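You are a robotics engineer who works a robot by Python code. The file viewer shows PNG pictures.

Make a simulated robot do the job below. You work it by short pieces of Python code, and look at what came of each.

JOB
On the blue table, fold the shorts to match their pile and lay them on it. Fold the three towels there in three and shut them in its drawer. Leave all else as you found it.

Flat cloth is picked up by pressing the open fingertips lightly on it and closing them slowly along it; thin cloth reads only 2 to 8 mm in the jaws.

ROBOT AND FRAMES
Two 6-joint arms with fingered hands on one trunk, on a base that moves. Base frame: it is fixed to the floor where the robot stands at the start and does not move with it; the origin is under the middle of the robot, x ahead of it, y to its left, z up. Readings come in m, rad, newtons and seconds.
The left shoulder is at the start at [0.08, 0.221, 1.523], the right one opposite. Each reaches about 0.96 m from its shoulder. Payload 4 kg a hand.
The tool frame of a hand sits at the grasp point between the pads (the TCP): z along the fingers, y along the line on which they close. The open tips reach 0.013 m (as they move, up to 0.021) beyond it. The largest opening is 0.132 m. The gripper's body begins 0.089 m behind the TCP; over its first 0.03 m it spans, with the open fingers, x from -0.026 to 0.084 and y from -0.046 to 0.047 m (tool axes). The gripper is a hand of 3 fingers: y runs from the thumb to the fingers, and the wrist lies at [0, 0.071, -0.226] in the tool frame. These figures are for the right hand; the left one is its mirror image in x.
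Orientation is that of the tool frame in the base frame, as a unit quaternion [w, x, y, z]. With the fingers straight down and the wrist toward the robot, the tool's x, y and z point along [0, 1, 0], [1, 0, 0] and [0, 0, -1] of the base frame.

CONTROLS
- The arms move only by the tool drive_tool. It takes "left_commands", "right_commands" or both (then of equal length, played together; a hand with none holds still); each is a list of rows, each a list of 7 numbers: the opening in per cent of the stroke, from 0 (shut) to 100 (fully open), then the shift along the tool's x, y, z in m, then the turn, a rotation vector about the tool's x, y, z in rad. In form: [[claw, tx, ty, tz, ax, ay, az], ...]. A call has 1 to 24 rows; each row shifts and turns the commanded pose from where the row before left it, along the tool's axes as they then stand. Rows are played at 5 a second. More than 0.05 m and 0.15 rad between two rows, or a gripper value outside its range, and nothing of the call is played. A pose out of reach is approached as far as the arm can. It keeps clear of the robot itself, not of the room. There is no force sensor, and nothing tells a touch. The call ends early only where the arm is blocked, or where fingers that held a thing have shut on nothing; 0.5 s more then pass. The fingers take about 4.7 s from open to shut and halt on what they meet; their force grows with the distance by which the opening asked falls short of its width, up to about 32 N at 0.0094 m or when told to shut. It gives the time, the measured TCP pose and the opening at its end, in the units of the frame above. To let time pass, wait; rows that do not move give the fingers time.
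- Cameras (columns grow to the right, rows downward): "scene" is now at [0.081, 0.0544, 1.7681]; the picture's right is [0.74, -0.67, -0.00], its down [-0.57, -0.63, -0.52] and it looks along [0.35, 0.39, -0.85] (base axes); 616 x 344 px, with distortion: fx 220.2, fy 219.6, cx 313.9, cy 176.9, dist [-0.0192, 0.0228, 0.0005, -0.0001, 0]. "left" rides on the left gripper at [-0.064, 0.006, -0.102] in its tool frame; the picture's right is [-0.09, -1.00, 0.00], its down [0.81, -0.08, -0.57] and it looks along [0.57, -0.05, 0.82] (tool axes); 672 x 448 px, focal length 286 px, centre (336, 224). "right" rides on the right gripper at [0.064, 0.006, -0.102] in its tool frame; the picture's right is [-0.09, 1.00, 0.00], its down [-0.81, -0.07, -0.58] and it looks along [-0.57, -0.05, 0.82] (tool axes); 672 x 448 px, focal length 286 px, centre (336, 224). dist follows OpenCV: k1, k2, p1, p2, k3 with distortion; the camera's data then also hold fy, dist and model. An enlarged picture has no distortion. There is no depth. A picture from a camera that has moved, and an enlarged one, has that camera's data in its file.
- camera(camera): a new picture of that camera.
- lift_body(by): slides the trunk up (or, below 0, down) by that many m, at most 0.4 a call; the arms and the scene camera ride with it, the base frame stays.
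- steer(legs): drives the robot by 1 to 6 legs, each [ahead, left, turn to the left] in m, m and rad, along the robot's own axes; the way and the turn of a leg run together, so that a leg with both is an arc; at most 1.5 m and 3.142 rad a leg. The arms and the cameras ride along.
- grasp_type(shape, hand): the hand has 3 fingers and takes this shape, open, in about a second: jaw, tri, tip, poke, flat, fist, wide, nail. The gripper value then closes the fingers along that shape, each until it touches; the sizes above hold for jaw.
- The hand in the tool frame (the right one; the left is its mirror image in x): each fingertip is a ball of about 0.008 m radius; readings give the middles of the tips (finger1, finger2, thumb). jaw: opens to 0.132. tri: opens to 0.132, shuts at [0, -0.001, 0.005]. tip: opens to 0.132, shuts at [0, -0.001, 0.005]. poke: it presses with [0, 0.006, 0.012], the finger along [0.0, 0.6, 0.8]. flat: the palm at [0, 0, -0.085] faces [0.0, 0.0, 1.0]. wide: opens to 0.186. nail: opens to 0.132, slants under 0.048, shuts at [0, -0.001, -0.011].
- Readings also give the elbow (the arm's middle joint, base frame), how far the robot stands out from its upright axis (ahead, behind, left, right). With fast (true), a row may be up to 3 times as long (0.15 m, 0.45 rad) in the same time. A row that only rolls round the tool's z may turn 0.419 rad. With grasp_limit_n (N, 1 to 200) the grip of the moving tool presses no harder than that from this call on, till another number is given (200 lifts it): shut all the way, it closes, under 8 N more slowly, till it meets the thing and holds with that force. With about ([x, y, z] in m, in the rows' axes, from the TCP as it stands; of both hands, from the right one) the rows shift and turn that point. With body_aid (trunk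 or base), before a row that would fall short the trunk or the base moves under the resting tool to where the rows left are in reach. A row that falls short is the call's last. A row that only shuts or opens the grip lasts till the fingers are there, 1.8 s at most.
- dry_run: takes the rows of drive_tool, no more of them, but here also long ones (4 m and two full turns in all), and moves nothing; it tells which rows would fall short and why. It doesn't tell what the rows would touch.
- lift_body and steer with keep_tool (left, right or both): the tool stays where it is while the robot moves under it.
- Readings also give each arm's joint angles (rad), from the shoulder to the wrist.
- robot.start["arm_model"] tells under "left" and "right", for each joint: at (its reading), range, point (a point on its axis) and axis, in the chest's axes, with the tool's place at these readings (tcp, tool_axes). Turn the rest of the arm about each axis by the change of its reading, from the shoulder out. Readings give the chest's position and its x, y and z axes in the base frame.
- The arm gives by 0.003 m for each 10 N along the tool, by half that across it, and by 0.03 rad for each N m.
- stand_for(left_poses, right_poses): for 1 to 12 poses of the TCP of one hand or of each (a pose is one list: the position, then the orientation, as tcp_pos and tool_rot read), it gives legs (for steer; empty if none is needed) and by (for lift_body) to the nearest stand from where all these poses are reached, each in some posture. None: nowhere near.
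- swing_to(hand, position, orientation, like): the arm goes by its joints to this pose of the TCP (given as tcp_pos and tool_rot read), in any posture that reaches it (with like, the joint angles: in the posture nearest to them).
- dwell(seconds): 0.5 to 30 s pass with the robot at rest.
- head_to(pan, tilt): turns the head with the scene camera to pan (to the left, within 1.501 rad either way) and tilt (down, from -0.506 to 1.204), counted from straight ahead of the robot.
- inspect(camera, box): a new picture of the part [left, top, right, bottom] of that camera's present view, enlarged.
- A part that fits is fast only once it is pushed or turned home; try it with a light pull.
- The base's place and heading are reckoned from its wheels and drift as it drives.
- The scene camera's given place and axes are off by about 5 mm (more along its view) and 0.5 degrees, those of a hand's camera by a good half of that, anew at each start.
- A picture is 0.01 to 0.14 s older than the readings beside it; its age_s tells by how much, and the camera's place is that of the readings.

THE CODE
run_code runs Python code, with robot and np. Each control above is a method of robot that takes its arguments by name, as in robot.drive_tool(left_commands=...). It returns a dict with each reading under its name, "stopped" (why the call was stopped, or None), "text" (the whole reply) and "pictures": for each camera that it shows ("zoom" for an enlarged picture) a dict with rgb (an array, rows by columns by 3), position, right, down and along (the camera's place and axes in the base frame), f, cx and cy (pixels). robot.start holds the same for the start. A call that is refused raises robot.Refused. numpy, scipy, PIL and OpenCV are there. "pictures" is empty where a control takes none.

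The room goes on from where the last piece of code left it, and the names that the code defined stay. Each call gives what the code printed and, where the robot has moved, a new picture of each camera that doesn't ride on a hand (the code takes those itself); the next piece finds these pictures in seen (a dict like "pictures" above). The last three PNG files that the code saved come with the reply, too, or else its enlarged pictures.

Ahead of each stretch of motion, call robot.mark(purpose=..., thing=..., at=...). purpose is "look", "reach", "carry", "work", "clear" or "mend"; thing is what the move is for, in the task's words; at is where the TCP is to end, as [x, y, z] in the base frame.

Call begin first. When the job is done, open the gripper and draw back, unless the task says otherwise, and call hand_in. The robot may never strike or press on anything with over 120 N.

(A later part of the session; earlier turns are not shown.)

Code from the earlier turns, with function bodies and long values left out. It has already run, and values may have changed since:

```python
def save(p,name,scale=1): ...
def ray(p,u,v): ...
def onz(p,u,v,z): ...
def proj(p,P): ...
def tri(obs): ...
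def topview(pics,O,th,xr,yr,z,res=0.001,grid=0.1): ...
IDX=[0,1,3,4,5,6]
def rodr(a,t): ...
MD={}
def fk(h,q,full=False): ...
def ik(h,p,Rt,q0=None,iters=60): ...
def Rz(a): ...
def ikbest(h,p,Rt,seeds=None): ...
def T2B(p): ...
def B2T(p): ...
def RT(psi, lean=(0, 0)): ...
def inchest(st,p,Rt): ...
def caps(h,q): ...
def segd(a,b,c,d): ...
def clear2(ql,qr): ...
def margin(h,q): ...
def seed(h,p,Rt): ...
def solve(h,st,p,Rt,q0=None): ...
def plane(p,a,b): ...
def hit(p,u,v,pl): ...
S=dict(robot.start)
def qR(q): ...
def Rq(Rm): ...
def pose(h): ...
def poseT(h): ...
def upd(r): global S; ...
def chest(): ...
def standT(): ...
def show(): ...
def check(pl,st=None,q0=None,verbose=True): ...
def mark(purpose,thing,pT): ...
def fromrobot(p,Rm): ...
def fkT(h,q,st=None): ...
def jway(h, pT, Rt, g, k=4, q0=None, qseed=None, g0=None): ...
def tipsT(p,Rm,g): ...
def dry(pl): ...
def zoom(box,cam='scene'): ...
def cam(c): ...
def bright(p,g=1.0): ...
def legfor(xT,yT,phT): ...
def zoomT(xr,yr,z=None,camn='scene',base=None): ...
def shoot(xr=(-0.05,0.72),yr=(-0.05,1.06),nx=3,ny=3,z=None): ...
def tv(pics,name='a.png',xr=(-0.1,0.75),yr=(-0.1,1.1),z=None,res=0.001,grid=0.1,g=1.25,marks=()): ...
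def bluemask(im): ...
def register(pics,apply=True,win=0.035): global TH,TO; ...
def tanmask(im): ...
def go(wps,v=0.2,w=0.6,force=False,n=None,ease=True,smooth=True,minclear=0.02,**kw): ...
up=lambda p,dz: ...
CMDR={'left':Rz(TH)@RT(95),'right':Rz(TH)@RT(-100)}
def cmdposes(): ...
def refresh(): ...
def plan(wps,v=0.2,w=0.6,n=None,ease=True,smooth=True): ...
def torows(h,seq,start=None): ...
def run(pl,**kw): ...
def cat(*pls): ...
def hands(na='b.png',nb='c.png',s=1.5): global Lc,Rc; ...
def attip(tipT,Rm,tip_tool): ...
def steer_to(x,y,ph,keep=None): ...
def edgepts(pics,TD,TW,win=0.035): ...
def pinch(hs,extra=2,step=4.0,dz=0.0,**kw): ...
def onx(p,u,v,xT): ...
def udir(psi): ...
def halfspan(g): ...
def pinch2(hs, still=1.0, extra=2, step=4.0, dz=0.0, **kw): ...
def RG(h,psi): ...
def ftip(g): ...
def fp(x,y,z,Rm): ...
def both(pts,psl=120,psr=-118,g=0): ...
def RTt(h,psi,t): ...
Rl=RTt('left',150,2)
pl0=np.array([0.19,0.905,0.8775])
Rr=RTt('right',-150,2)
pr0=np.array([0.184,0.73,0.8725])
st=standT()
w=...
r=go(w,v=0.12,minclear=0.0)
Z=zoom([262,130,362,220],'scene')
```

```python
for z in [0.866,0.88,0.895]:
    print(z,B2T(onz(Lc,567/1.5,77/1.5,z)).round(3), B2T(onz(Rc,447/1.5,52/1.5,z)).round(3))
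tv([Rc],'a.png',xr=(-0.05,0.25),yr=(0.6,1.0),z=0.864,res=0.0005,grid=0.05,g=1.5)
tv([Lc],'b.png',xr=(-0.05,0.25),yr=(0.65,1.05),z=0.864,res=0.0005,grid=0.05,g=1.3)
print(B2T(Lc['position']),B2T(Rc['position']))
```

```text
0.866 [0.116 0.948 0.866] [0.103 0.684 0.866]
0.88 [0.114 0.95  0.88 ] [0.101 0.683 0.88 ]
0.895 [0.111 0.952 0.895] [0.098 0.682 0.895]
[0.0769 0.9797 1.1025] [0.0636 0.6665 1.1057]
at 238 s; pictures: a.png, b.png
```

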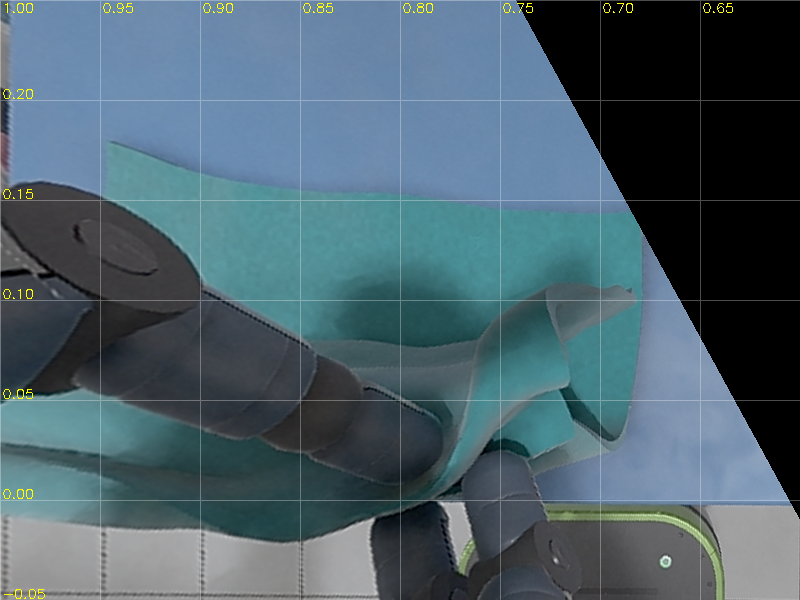

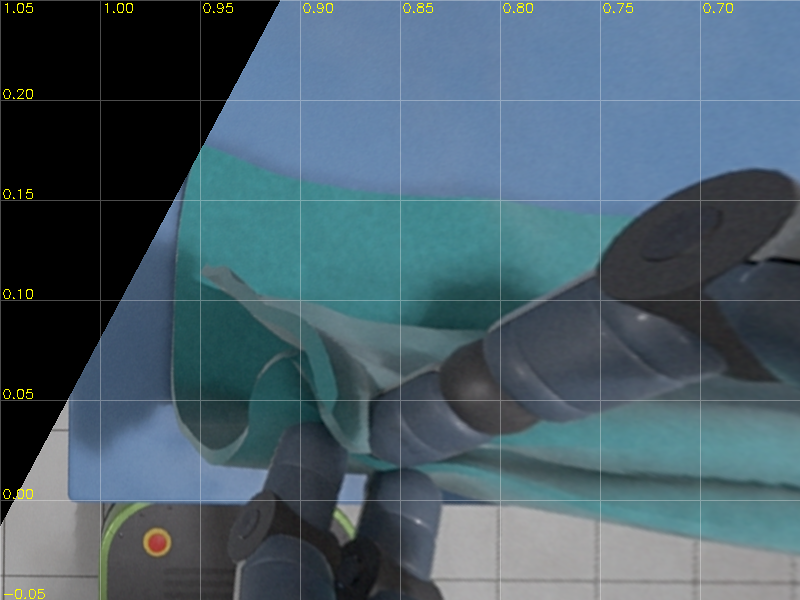

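```python
mark('work','teal towel',(0.028,0.926,0.98))
w={'left':[((0.036,0.926,0.995),RT(146,(10,0)),0),((0.028,0.926,0.982),RT(146,(18,0)),0)],
   'right':[((0.018,0.721,0.997),RT(-144,(10,0)),0),((0.008,0.721,0.984),RT(-144,(18,0)),0)]}
r=go(w,v=0.1,w=0.5,minclear=0.0)
show()
hands()
Z=zoom([262,130,362,220],'scene'); save(bright(Z,1.4),'a.png',1.5)
```

```text
rows 7 margins {'left': np.float64(0.18), 'right': np.float64(0.14)} clear 0.105 maxdq 0.08 bad [] qend {'left': array([-0.16,  0.03,  0.  ,  1.84,  0.32, -1.52,  2.82]), 'right': array([-0.25,  0.  ,  0.  ,  1.88,  0.31, -1.52,  2.86])}
left err [ 0.     -0.0029  0.0007] rot 0.007 w 0.0127
right err [0.0003 0.0017 0.0002] rot 0.007 w 0.0154
left T [0.028  0.9231 0.9827] z [-0.31 -0.01 -0.95] psi 145 w 0.0127 q [-0.176, 0.031, 0.0, 1.847, 0.314, -1.524, 2.831]
right T [0.0083 0.7227 0.9842] z [-0.31 -0.   -0.95] psi -142 w 0.0154 q [-0.248, 0.002, 0.0, 1.883, 0.307, -1.524, 2.864]
stand [-0.419  0.811 -0.086  1.523] t 239.5
at 241 s; pictures: scene, b.png, c.png, a.png
```

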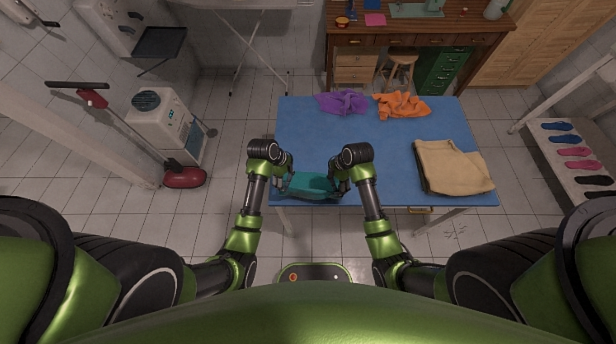

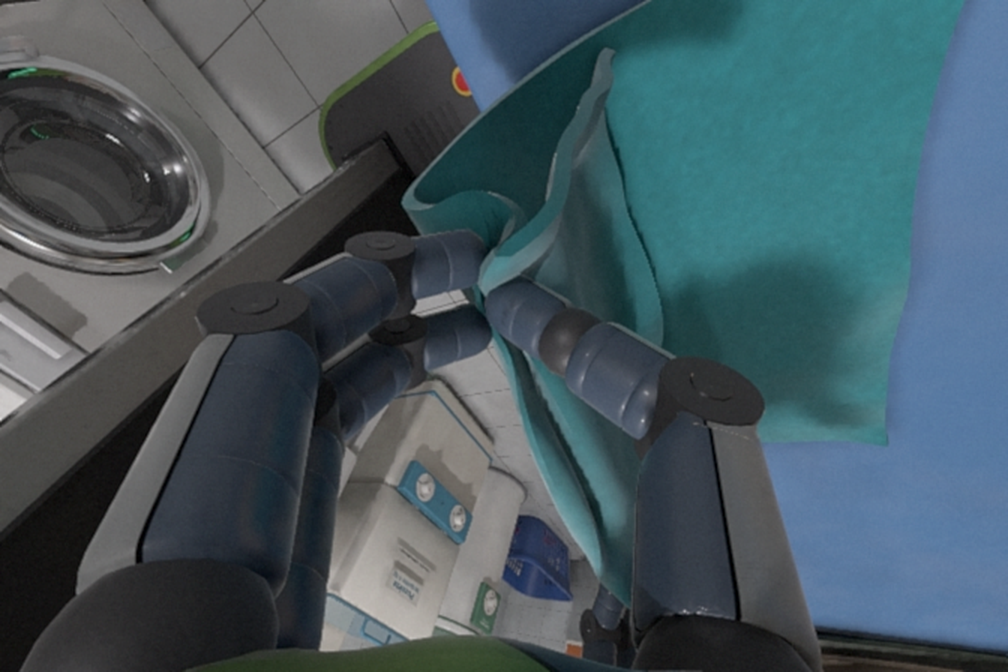

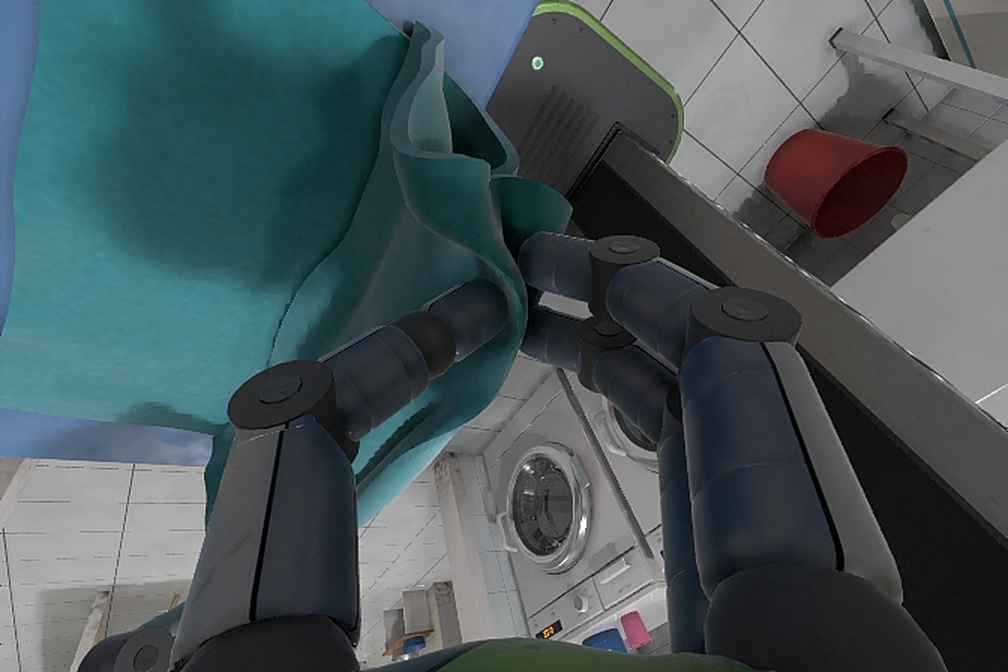

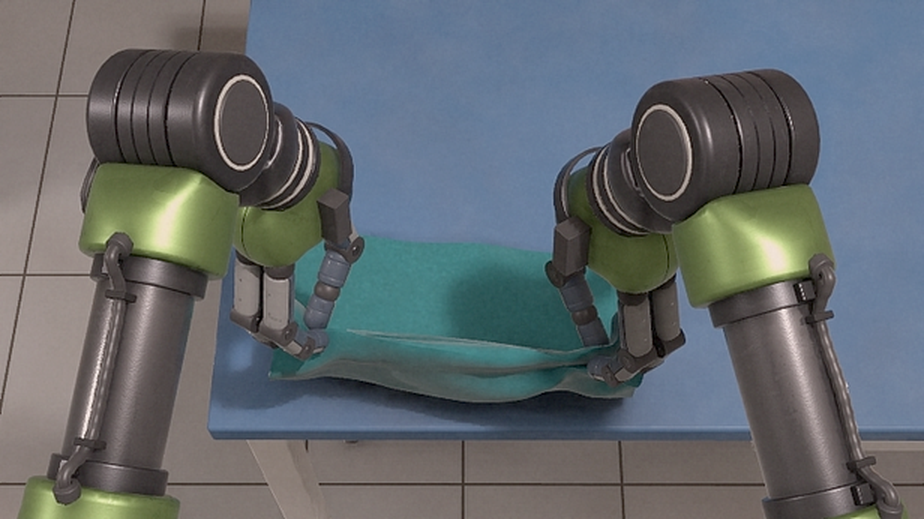

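```python
for z in [0.866,0.88]:
    print(z,[B2T(onz(Lc,u/1.5,v/1.5,z)).round(3) for u,v in [(610,50),(625,180),(662,320)]], [B2T(onz(Rc,u/1.5,v/1.5,z)).round(3) for u,v in [(418,24),(375,165),(300,290),(272,360)]])
tv([Rc],'a.png',xr=(-0.05,0.25),yr=(0.6,1.0),z=0.864,res=0.0005,grid=0.05,g=1.5)
tv([Lc],'b.png',xr=(-0.05,0.25),yr=(0.65,1.05),z=0.864,res=0.0005,grid=0.05,g=1.3)
```

```text
0.866 [array([0.06 , 0.954, 0.866]), array([0.048, 0.902, 0.866]), array([0.04 , 0.814, 0.866])] [array([0.037, 0.68 , 0.866]), array([0.032, 0.739, 0.866]), array([0.043, 0.819, 0.866]), array([0.045, 0.875, 0.866])]
0.88 [array([0.062, 0.956, 0.88 ]), array([0.051, 0.907, 0.88 ]), array([0.043, 0.826, 0.88 ])] [array([0.039, 0.68 , 0.88 ]), array([0.035, 0.734, 0.88 ]), array([0.045, 0.809, 0.88 ]), array([0.046, 0.861, 0.88 ])]
at 241 s; pictures: a.png, b.png
```

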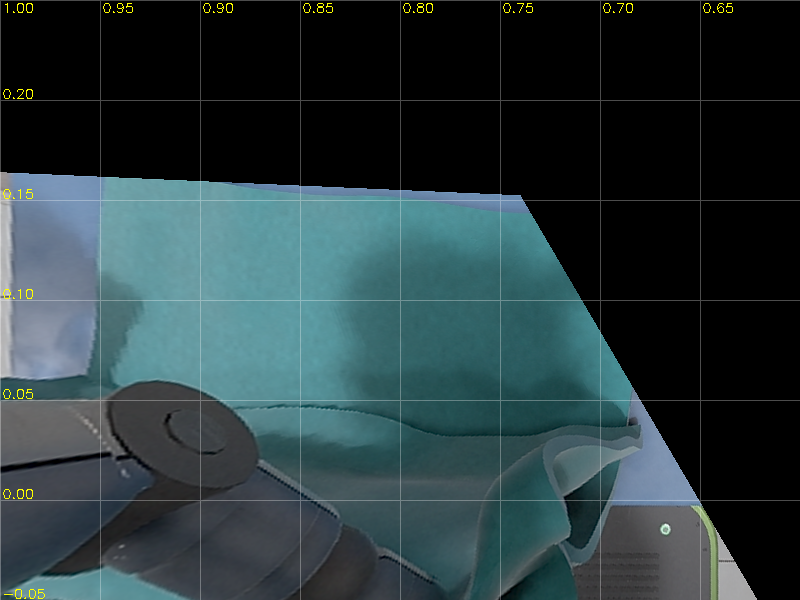

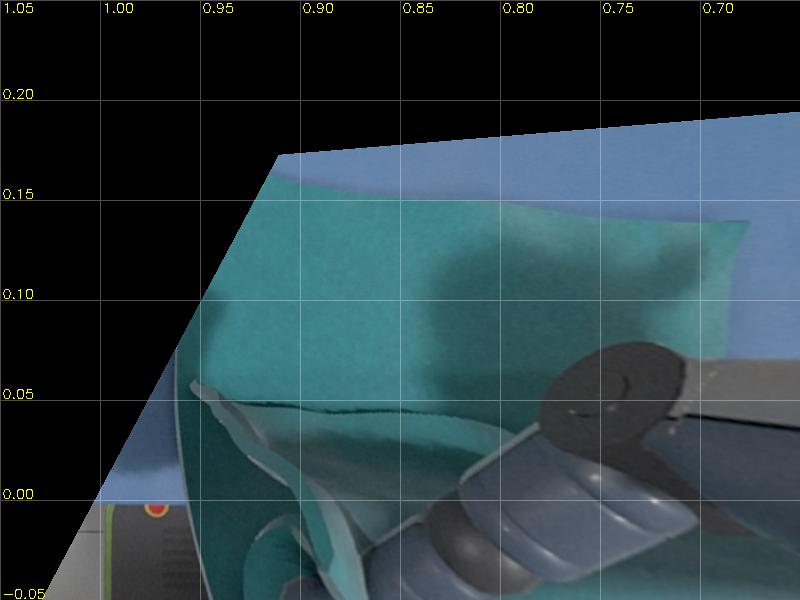

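```python
mark('work','teal towel',(0.18,0.92,0.889))
w={'left':[((0.06,0.926,0.992),RT(146,(18,0)),0),((0.115,0.924,0.975),RT(148,(19,0)),0),((0.158,0.922,0.935),RT(150,(21,0)),0),((0.18,0.921,0.889),RT(150,(23,0)),0)],
   'right':[((0.04,0.721,0.992),RT(-145,(18,0)),0),((0.095,0.718,0.975),RT(-147,(19,0)),0),((0.14,0.715,0.935),RT(-150,(21,0)),0),((0.163,0.713,0.889),RT(-150,(23,0)),0)]}
r=go(w,v=0.1,w=0.5,minclear=0.0)
show()
hands()
Z=zoom([262,130,362,220],'scene'); save(bright(Z,1.4),'a.png',1.5)
```

```text
rows 13 margins {'left': np.float64(0.18), 'right': np.float64(0.14)} clear 0.106 maxdq 0.12 bad [] qend {'left': array([-0.13,  0.56,  0.  ,  0.82,  0.33, -1.13,  2.71]), 'right': array([-0.17,  0.5 ,  0.  ,  0.92,  0.31, -1.15,  2.76])}
left err [-0.001  -0.0033  0.0006] rot 0.011 w 0.0125
right err [-0.001   0.0031 -0.0007] rot 0.012 w 0.015
left T [0.179  0.9177 0.8896] z [-0.39 -0.01 -0.92] psi 148 w 0.0125 q [-0.138, 0.536, 0.0, 0.862, 0.333, -1.141, 2.728]
right T [0.162  0.7161 0.8883] z [-0.4  -0.01 -0.92] psi -148 w 0.015 q [-0.171, 0.487, 0.0, 0.939, 0.304, -1.169, 2.77]
stand [-0.419  0.811 -0.086  1.523] t 244.5
at 244 s; pictures: scene, b.png, c.png, a.png
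```

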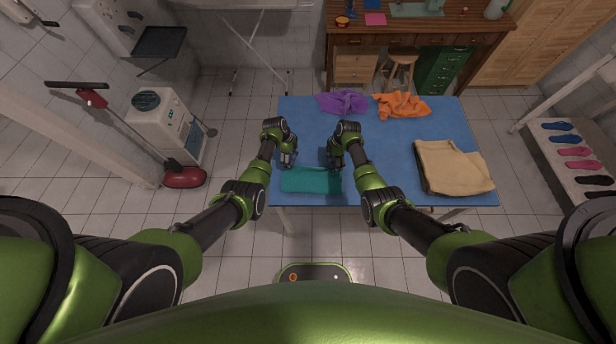

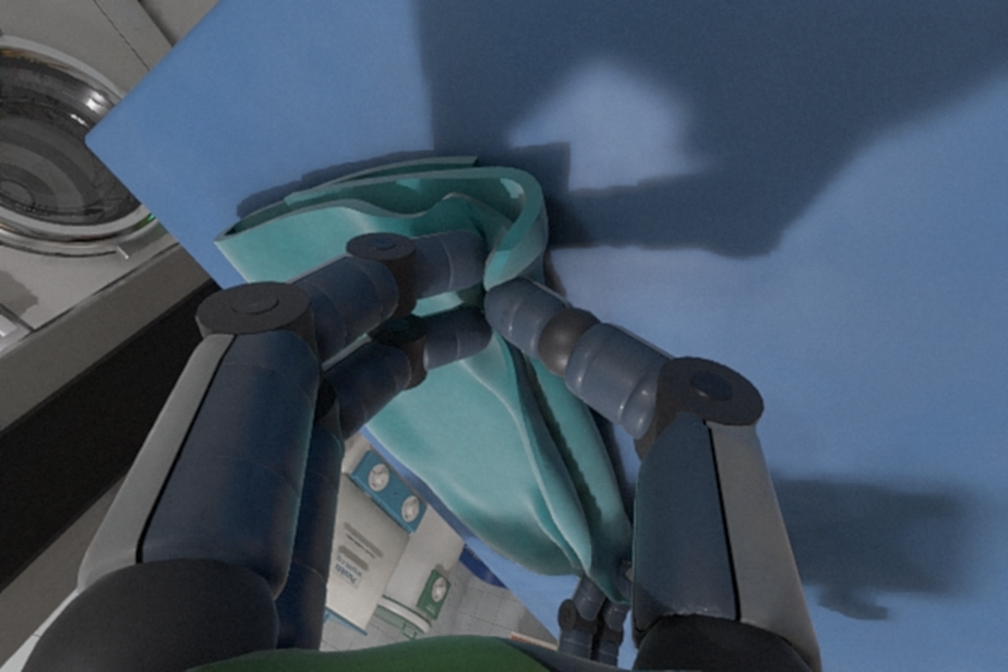

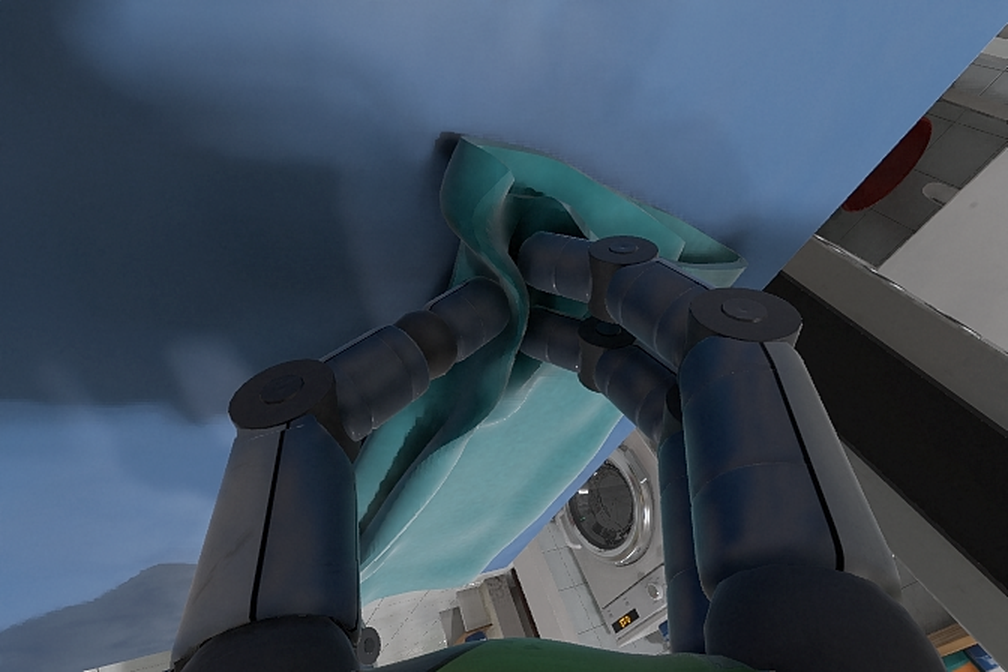

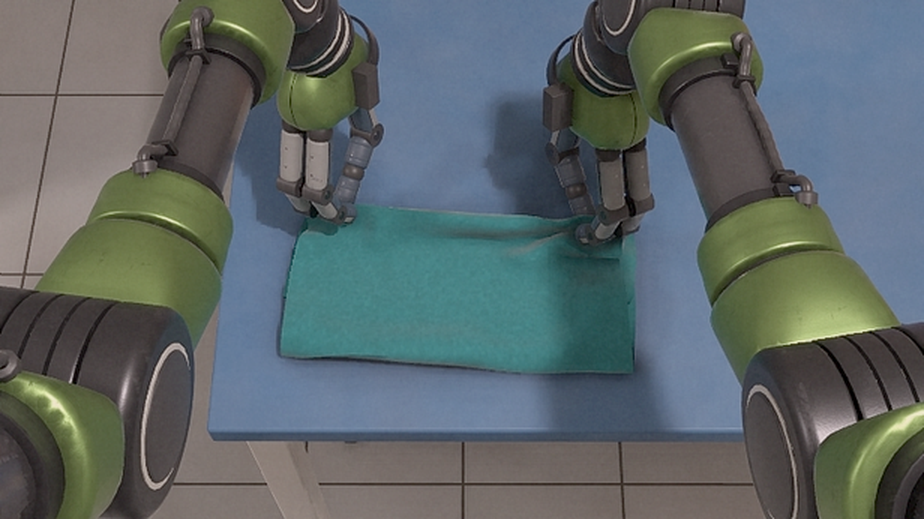

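```python
mark('clear','teal towel',(0.21,0.92,0.99))
w={'left':[((0.19,0.916,0.889),None,20),((0.22,0.914,0.897),RT(148,(18,0)),28),((0.228,0.918,0.94),RT(142,(8,0)),40),((0.20,0.925,1.0),RT(135,(0,0)),52)],
   'right':[((0.173,0.718,0.889),None,20),((0.205,0.72,0.897),RT(-148,(18,0)),28),((0.212,0.712,0.94),RT(-142,(8,0)),40),((0.18,0.695,1.0),RT(-135,(0,0)),52)]}
r=go(w,v=0.1,w=0.5,minclear=0.0)
show()
hands()
Z=zoom([262,130,362,220],'scene'); save(bright(Z,1.4),'a.png',1.5)
```

```text
rows 16 margins {'left': np.float64(0.29), 'right': np.float64(0.24)} clear 0.095 maxdq 0.13 bad [] qend {'left': array([-0.11,  0.32,  0.  ,  1.5 ,  0.44, -1.27,  2.45]), 'right': array([-0.12,  0.27,  0.  ,  1.57,  0.43, -1.28,  2.47])}
left err [-0.      0.0003  0.0001] rot 0.004 w 0.0684
right err [ 0.0005  0.0004 -0.0002] rot 0.017 w 0.0679
left T [0.2    0.9253 1.0001] z [ 0.  0. -1.] psi 135 w 0.0684 q [-0.115, 0.311, 0.0, 1.517, 0.428, -1.269, 2.464]
right T [0.1805 0.6954 0.9998] z [-0.01 -0.01 -1.  ] psi -134 w 0.0679 q [-0.122, 0.265, 0.0, 1.581, 0.419, -1.3, 2.468]
stand [-0.419  0.811 -0.086  1.523] t 248.3
at 248 s; pictures: scene, b.png, c.png, a.png
```

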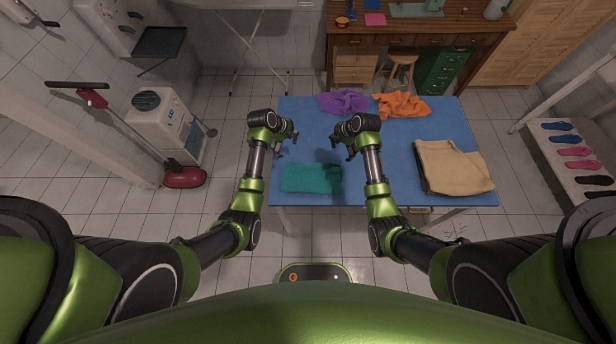

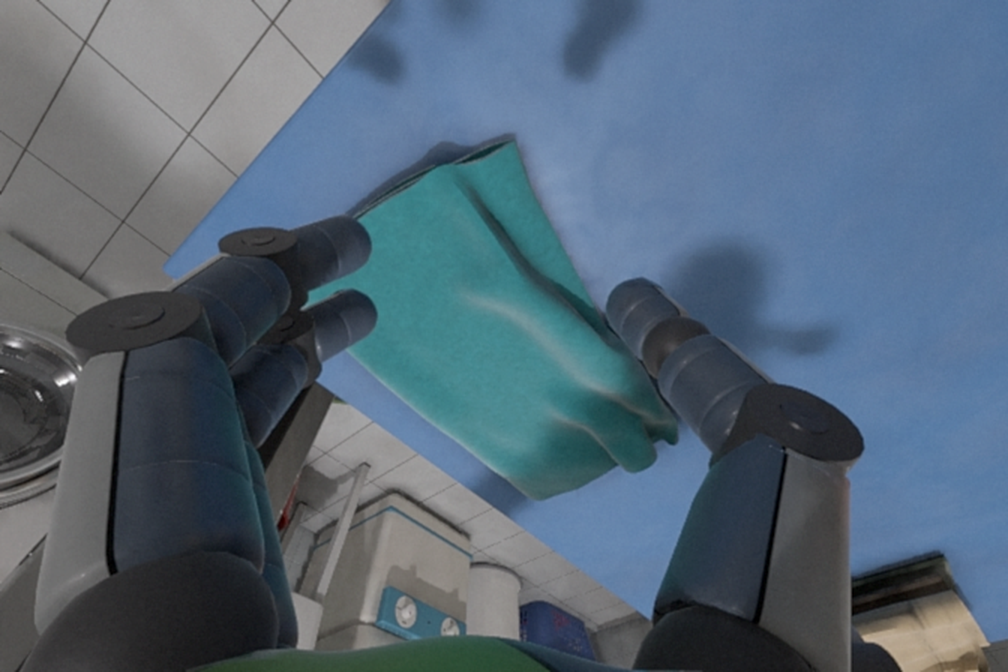

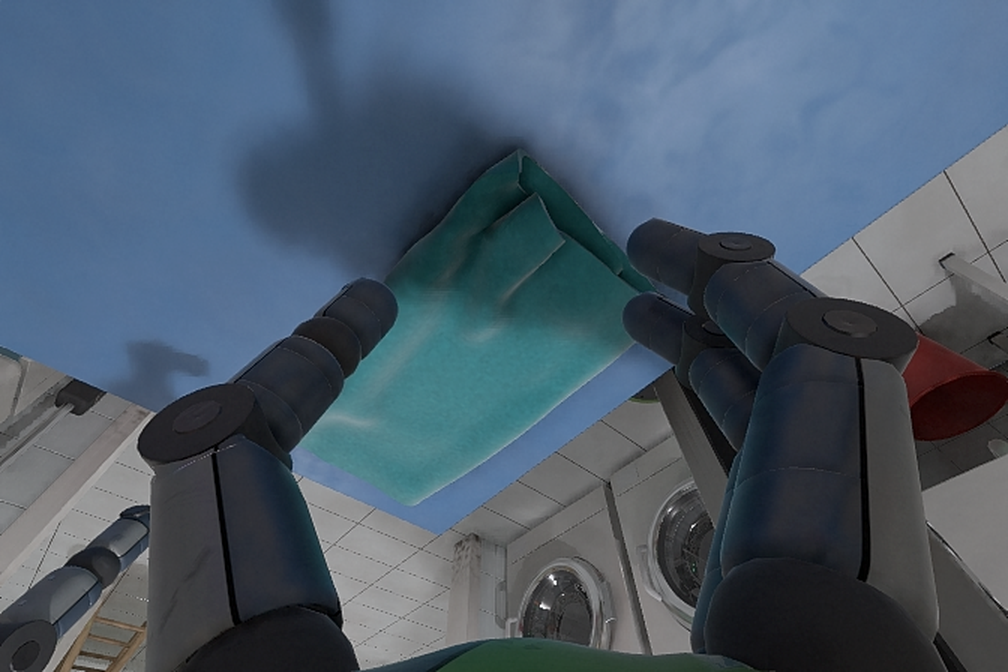

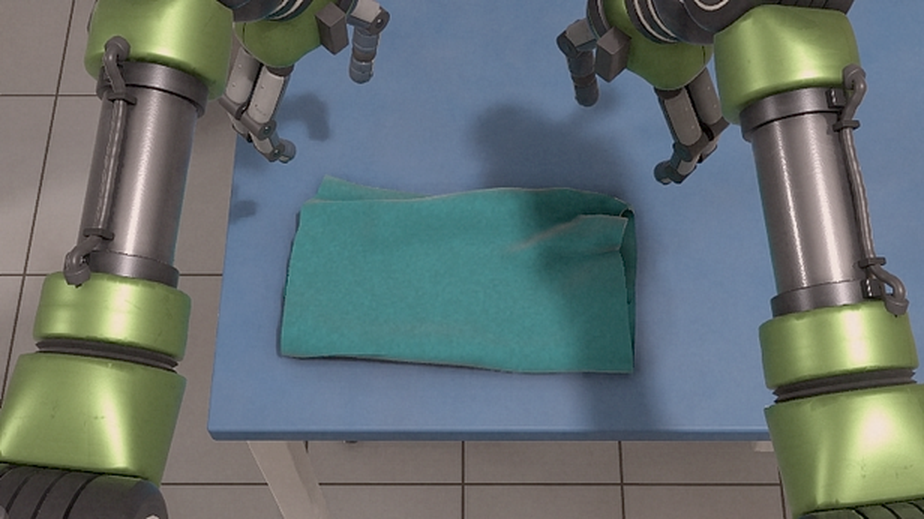

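```python
tv([Z],'a.png',xr=(-0.05,0.30),yr=(0.6,1.05),z=0.872,res=0.0005,grid=0.05,g=1.5)
Z2=zoom([280,80,440,230],'right'); save(bright(Z2,1.6),'b.png',1.3)
Z3=zoom([220,60,460,340],'left'); save(bright(Z3,1.3),'c.png',1.3)
```

```text
at 248 s; pictures: a.png, b.png, c.png
```

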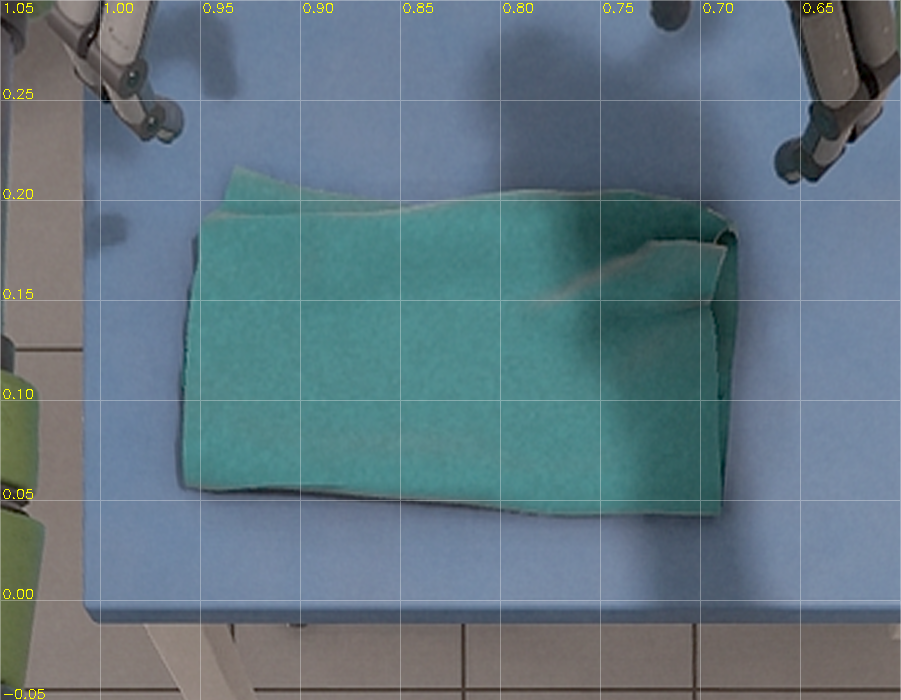

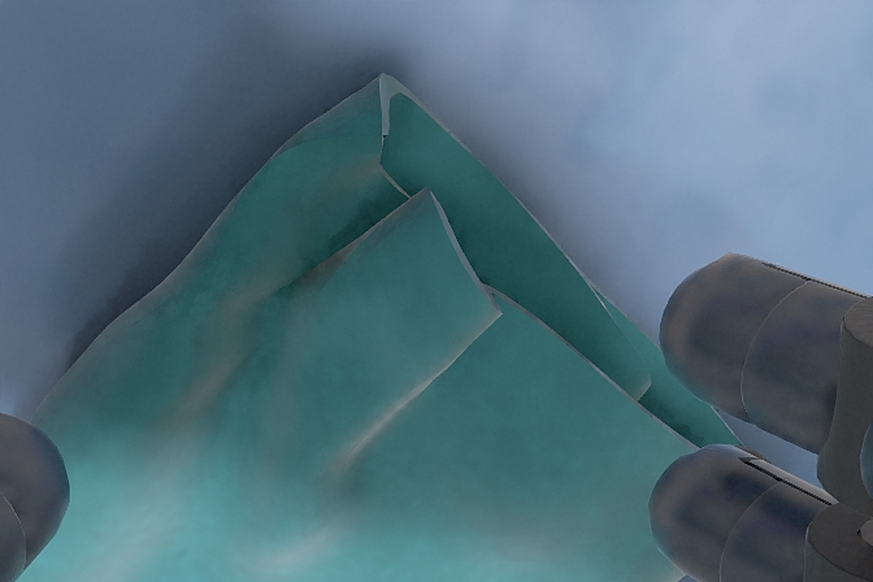

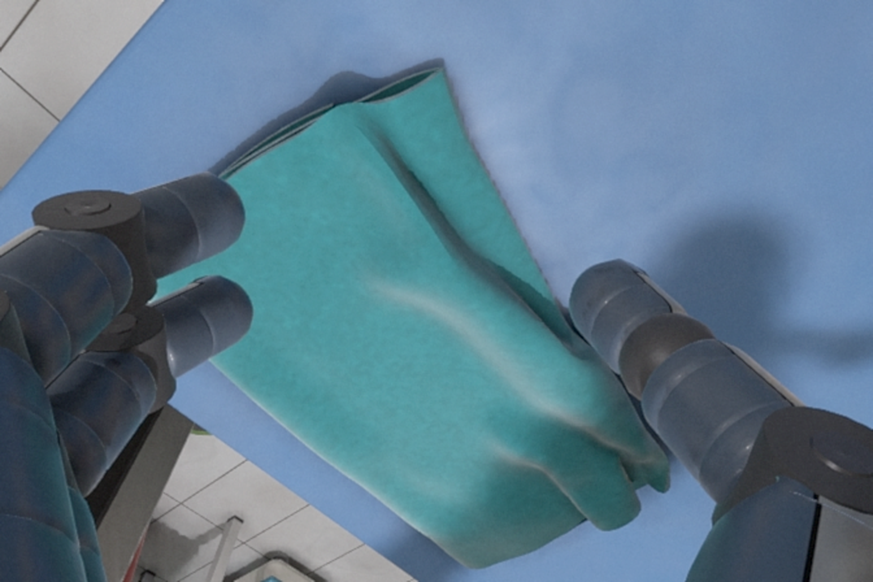

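```python
Z=zoom([305,80,385,125],'scene'); save(bright(Z,1.3),'a.png',1.7)
Z2=zoom([362,80,442,125],'scene'); save(bright(Z2,1.3),'b.png',1.7)
tv([Z,Z2],'c.png',xr=(0.35,0.8),yr=(0.1,0.9),z=0.868,res=0.0007,grid=0.05,g=1.3)
```

```text
at 248 s; pictures: a.png, b.png, c.png
```

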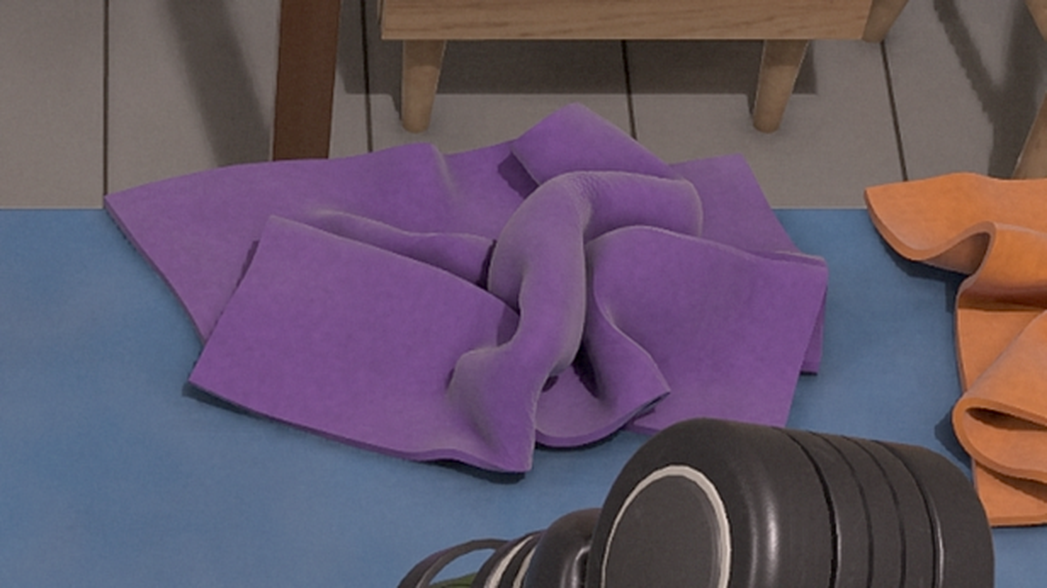

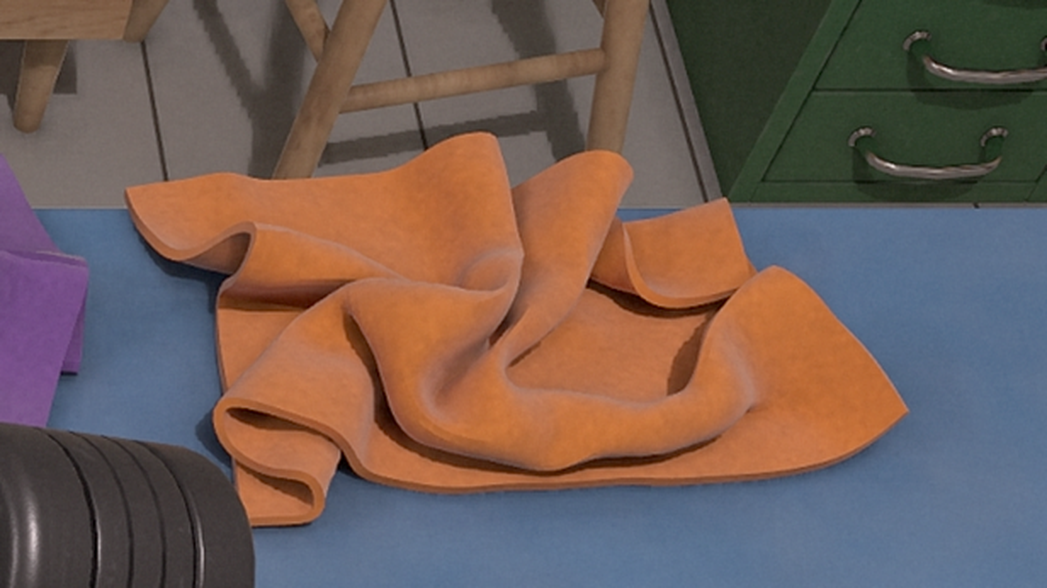

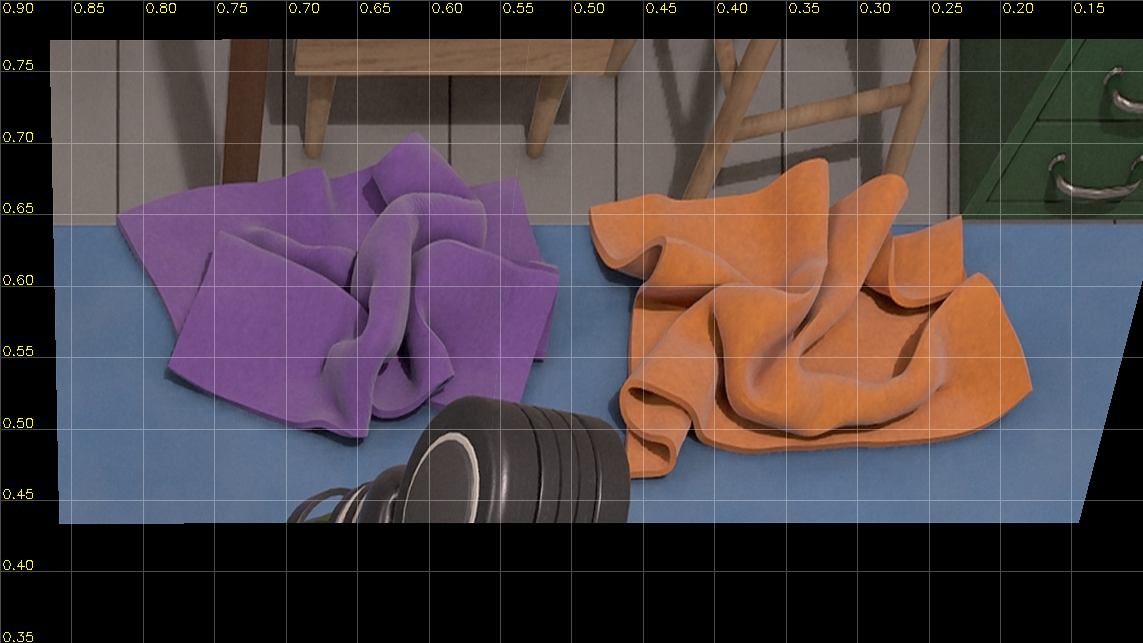

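```python
am=robot.start['arm_model']['left']
print([ (np.round(j['range'],2).tolist()) for j in am['joints']] if 'joints' in am else am.keys())
def yawmap(h,st,p,lean=(0,0),psis=range(0,181,15)):
    out=[];q=None;sg=1 if h=='left' else -1
    for ps in sorted(psis,reverse=True):
        q1,e=solve(h,st,np.array(p),RT(sg*ps,lean),q)
        if e<1e-3: q=q1
        out.append((sg*ps, round(float(margin(h,q1)),2) if e<1e-3 else None))
    return out
for zc in [1.523,1.42]:
  for h,p in [('right',(0.56,0.755,0.872)),('left',(0.62,0.78,0.872))]:
    print(zc,h,yawmap(h,(-0.06,0.68,0,zc),p))
```

```text
dict_keys(['at', 'range', 'point', 'axis', 'slides', 'tcp', 'tool_axes'])
1.523 right [(-180, 0.33), (-165, 0.3), (-150, None), (-135, None), (-120, None), (-105, None), (-90, None), (-75, None), (-60, None), (-45, None), (-30, None), (-15, None), (0, None)]
1.523 left [(180, 0.22), (165, None), (150, None), (135, None), (120, None), (105, None), (90, None), (75, None), (60, None), (45, None), (30, None), (15, None), (0, None)]
1.42 right [(-180, 0.51), (-165, 0.18), (-150, None), (-135, None), (-120, None), (-105, None), (-90, None), (-75, None), (-60, None), (-45, None), (-30, None), (-15, None), (0, None)]
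1.42 left [(180, 0.12), (165, None), (150, None), (135, None), (120, None), (105, None), (90, None), (75, None), (60, None), (45, None), (30, None), (15, None), (0, None)]
at 248 s; pictures: none, as the robot has not moved
```

```python
print(MD['left']['rng'].round(2).tolist(), IDX)
def yawmap(h,st,p,lean=(0,0),psis=range(-180,181,15)):
    out=[];sg=1 if h=='left' else -1
    for ps in psis:
        q1,e=solve(h,st,np.array(p),RT(sg*ps,lean),None)
        if e<1e-3: out.append((sg*ps, round(float(margin(h,q1)),2)))
    return out
for zc in [1.523,1.42,1.33]:
  for h,p in [('right',(0.56,0.755,0.872)),('left',(0.62,0.78,0.872)),('right',(0.35,0.55,0.872))]:
    print(zc,h,p,yawmap(h,(-0.06,0.68,0,zc),p))
```

```text
[[-1.87, 1.87], [-1.15, 2.16], [0.0, 0.0], [0.03, 2.57], [-2.86, 2.86], [-2.01, 2.01], [-3.0, 3.0]] [0, 1, 3, 4, 5, 6]
1.523 right (0.56, 0.755, 0.872) [(180, 0.33), (165, 0.19), (-105, 0.16), (-120, 0.31), (-135, 0.38), (-165, 0.3), (-180, 0.33)]
1.523 left (0.62, 0.78, 0.872) [(-180, 0.22), (-165, 0.38), (-150, 0.27), (-135, 0.05), (120, 0.18), (135, 0.33), (150, 0.41), (180, 0.22)]
1.523 right (0.35, 0.55, 0.872) [(180, 0.31), (165, 0.67), (150, 0.82), (135, 0.66), (120, 0.49), (105, 0.33), (90, 0.18), (75, 0.05), (-45, 0.06), (-60, 0.19), (-75, 0.34), (-90, 0.5), (-105, 0.68), (-120, 0.82), (-135, 0.65), (-150, 0.28), (-180, 0.31)]
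1.42 right (0.56, 0.755, 0.872) [(180, 0.51), (165, 0.73), (150, 0.63), (135, 0.51), (120, 0.34), (105, 0.1), (-45, 0.02), (-60, 0.31), (-75, 0.48), (-90, 0.61), (-105, 0.71), (-120, 0.57), (-135, 0.24), (-165, 0.18), (-180, 0.51)]
1.42 left (0.62, 0.78, 0.872) [(-180, 0.12), (-165, 0.46), (-150, 0.76), (-135, 0.68), (-120, 0.56), (-105, 0.42), (-90, 0.22), (60, 0.06), (75, 0.32), (90, 0.49), (105, 0.62), (120, 0.72), (135, 0.61), (150, 0.3), (180, 0.12)]
1.42 right (0.35, 0.55, 0.872) [(180, 0.22), (165, 0.49), (150, 0.52), (135, 0.43), (120, 0.26), (105, 0.1), (-75, 0.11), (-90, 0.27), (-105, 0.44), (-120, 0.52), (-135, 0.49), (-150, 0.2), (-180, 0.22)]
1.33 right (0.56, 0.755, 0.872) [(180, 0.41), (165, 0.62), (150, 0.5), (135, 0.37), (120, 0.24), (105, 0.13), (90, 0.03), (-30, 0.02), (-45, 0.11), (-60, 0.22), (-75, 0.35), (-90, 0.48), (-105, 0.6), (-120, 0.46), (-135, 0.18), (-165, 0.13), (-180, 0.41)]
1.33 left (0.62, 0.78, 0.872) [(-180, 0.08), (-165, 0.37), (-150, 0.63), (-135, 0.51), (-120, 0.39), (-105, 0.26), (-90, 0.13), (-75, 0.03), (60, 0.08), (75, 0.19), (90, 0.32), (105, 0.45), (120, 0.57), (135, 0.5), (150, 0.23), (180, 0.08)]
1.33 right (0.35, 0.55, 0.872) [(180, 0.15), (165, 0.28), (150, 0.32), (135, 0.21), (120, 0.06), (-90, 0.07), (-105, 0.22), (-120, 0.32), (-135, 0.28), (-150, 0.13), (-180, 0.15)]
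at 248 s; pictures: none, as the robot has not moved
```

```python
def simM(st,far,xn,xf,y0,y1,psl=95,psr=-90,lean=22):
    sg=np.sign(y1-y0); out=[]; q={'left':None,'right':None}
    for t,z,l in [(0,0.872,0),(0.25,0.94,0),(0.5,0.985,8),(0.8,0.95,lean),(1,0.888,lean)]:
        y=y0+t*(y1-y0); m={}
        for h,ps in [('left',psl),('right',psr)]:
            x=xf if h==far else xn
            q[h],e=solve(h,st,np.array([x,y,z]),RT(ps,(0,sg*l)),q[h]); m[h]=round(float(margin(h,q[h])),2) if e<1.5e-3 else None
        out.append((m['left'],m['right'],round(float(clear2(q['left'],q['right'])),3)))
    return out
for zc in [1.523,1.47]:
  for far in ['left','right']:
    print(zc,far,'foldleft ',simM((-0.1,0.67,0,zc),far,0.26,0.46,0.65,0.89))
    print(zc,far,'foldright',simM((-0.1,0.66,0,zc),far,0.26,0.46,0.78,0.54))
```

```text
1.523 left foldleft  [(0.68, 0.74, 0.056), (0.57, 0.67, 0.042), (0.39, 0.54, 0.004), (0.31, 0.46, -0.039), (0.35, 0.46, -0.045)]
1.523 left foldright [(0.62, 0.82, 0.031), (0.54, 0.69, 0.036), (0.5, 0.55, 0.049), (0.65, 0.41, 0.056), (0.05, 0.35, 0.056)]
1.523 right foldleft  [(0.86, 0.71, 0.058), (0.6, 0.64, 0.058), (0.37, 0.6, 0.058), (0.15, -0.01, 0.057), (0.11, None, 0.039)]
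1.523 right foldright [(0.6, 0.36, 0.057), (0.57, 0.68, 0.057), (0.49, 0.5, 0.047), (0.5, 0.44, 0.005), (0.46, 0.45, -0.005)]
1.47 left foldleft  [(0.7, 0.62, 0.056), (0.45, 0.54, 0.031), (0.29, 0.4, -0.006), (0.24, 0.42, -0.041), (0.25, 0.43, -0.056)]
1.47 left foldright [(0.49, 0.73, 0.014), (0.42, 0.56, 0.023), (0.37, 0.42, 0.031), (0.5, 0.34, 0.056), (0.45, 0.27, 0.056)]
1.47 right foldleft  [(0.72, 0.59, 0.054), (0.47, 0.52, 0.057), (0.26, 0.47, 0.058), (0.08, 0.38, 0.058), (0.03, None, 0.043)]
1.47 right foldright [(0.48, 0.64, 0.058), (0.44, 0.55, 0.058), (0.34, 0.4, 0.038), (0.36, 0.37, 0.004), (0.44, 0.37, -0.016)]
at 248 s; pictures: none, as the robot has not moved
```

```python
def steer_path(pts,keep=None):
    # straight legs / arcs through several stands (T frame)
    x,y,ph=standT()[:3]; legs=[]
    for (x1,y1,p1) in pts:
        a=np.radians(p1-ph); c,s=np.cos(np.radians(ph)),np.sin(np.radians(ph))
        d=np.array([c*(x1-x)+s*(y1-y),-s*(x1-x)+c*(y1-y)])
        if abs(a)>1e-4:
            V=np.array([[np.sin(a)/a,-(1-np.cos(a))/a],[(1-np.cos(a))/a,np.sin(a)/a]]); d=np.linalg.solve(V,d)
        legs.append([float(d[0]),float(d[1]),float(a)]); x,y,ph=x1,y1,p1
    kw={'keep_tool':keep} if keep else {}
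    a0=S['robot x, y, heading'][2]
    r=upd(robot.steer(legs=legs,**kw))
    if keep: CMDR.clear()
    else:
        for h in list(CMDR): CMDR[h]=Rz(S['robot x, y, heading'][2]-a0)@CMDR[h]
    print('stand',np.round(standT(),3),'stopped',r['stopped']); return r
mark('reach','purple towel',(0.5,0.775,1.0))
r=steer_path([(-0.28,0.675,0),(-0.12,0.66,0)])
P=cam('scene'); save(bright(P,1.2),'a.png',2)
hands()
```

```text
stand [-0.118  0.659  0.028  1.523] stopped None
at 252 s; pictures: scene, a.png, b.png, c.png
```

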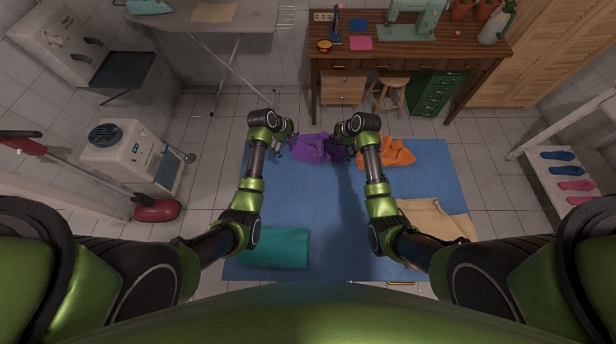

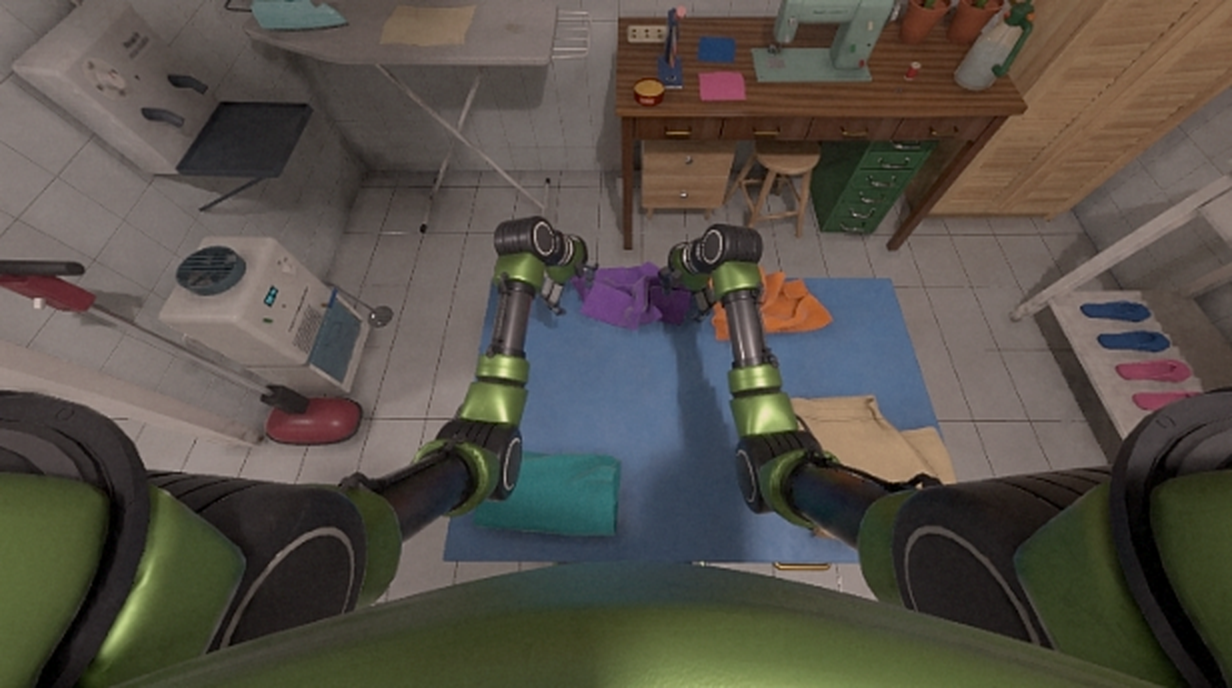

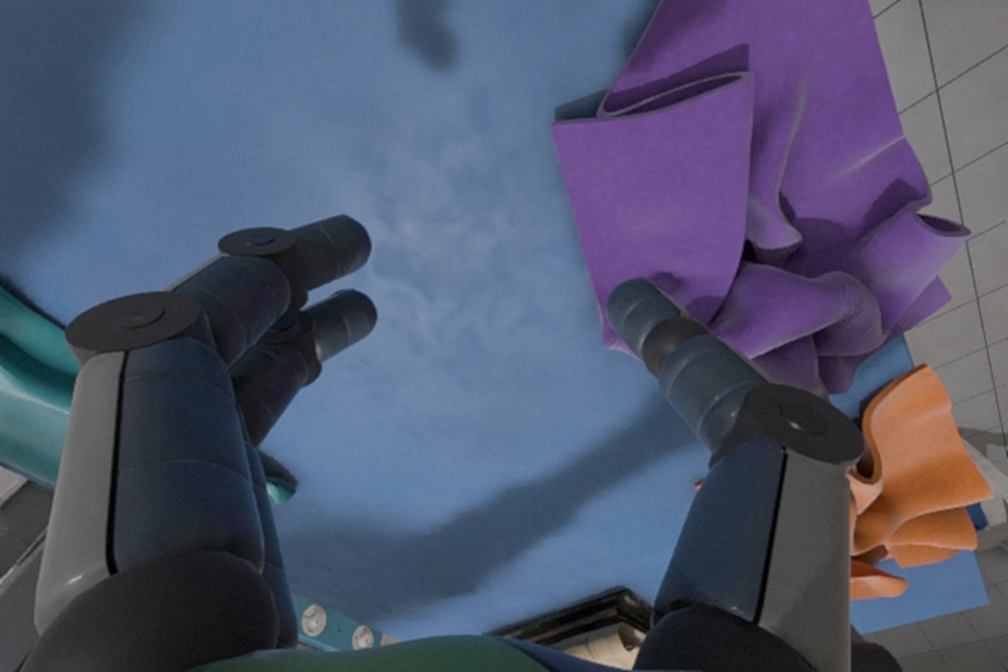

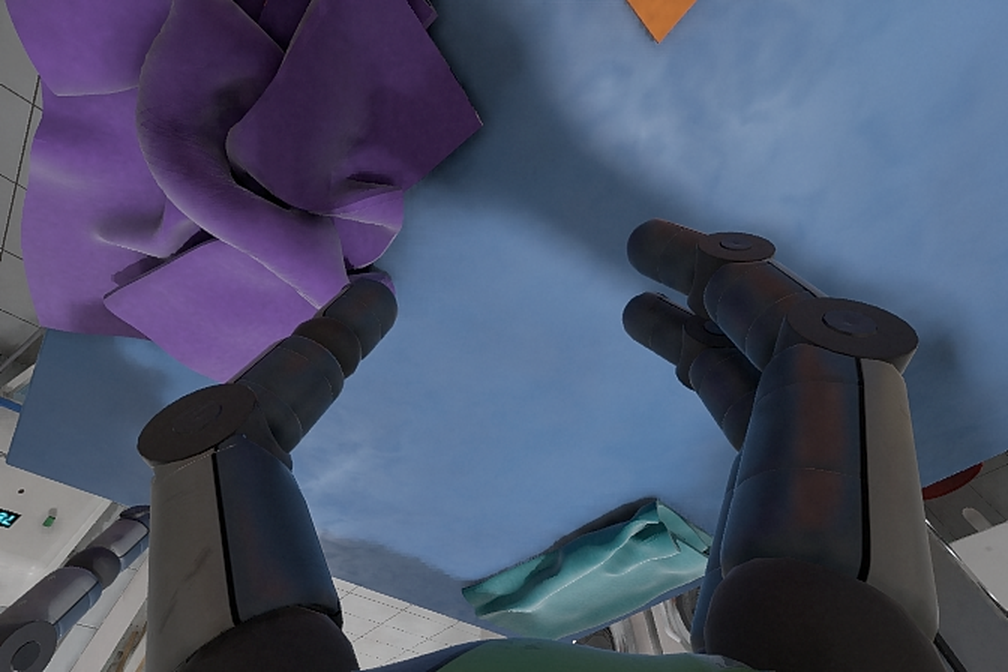

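```python
PP=shoot((-0.02,0.7),(-0.05,1.06),2,3)
register(PP)
print(np.round(standT(),3))
Z=zoom([280,122,360,172],'scene'); save(bright(Z,1.5),'a.png',1.7)
tv([Lc],'b.png',xr=(0.42,0.72),yr=(0.5,0.9),z=0.868,res=0.0004,grid=0.05,g=1.4)
tv([Rc],'c.png',xr=(0.42,0.72),yr=(0.45,0.85),z=0.868,res=0.0004,grid=0.05,g=1.8)
```

```text
register [ 0.0036 -0.005  -0.0017] {'L': (26, -0.0009), 'R': (36, 0.0007), 'F': (23, 0.0001)} mad 0.0008
[-0.123  0.664  0.127  1.523]
at 252 s; pictures: a.png, b.png, c.png
```

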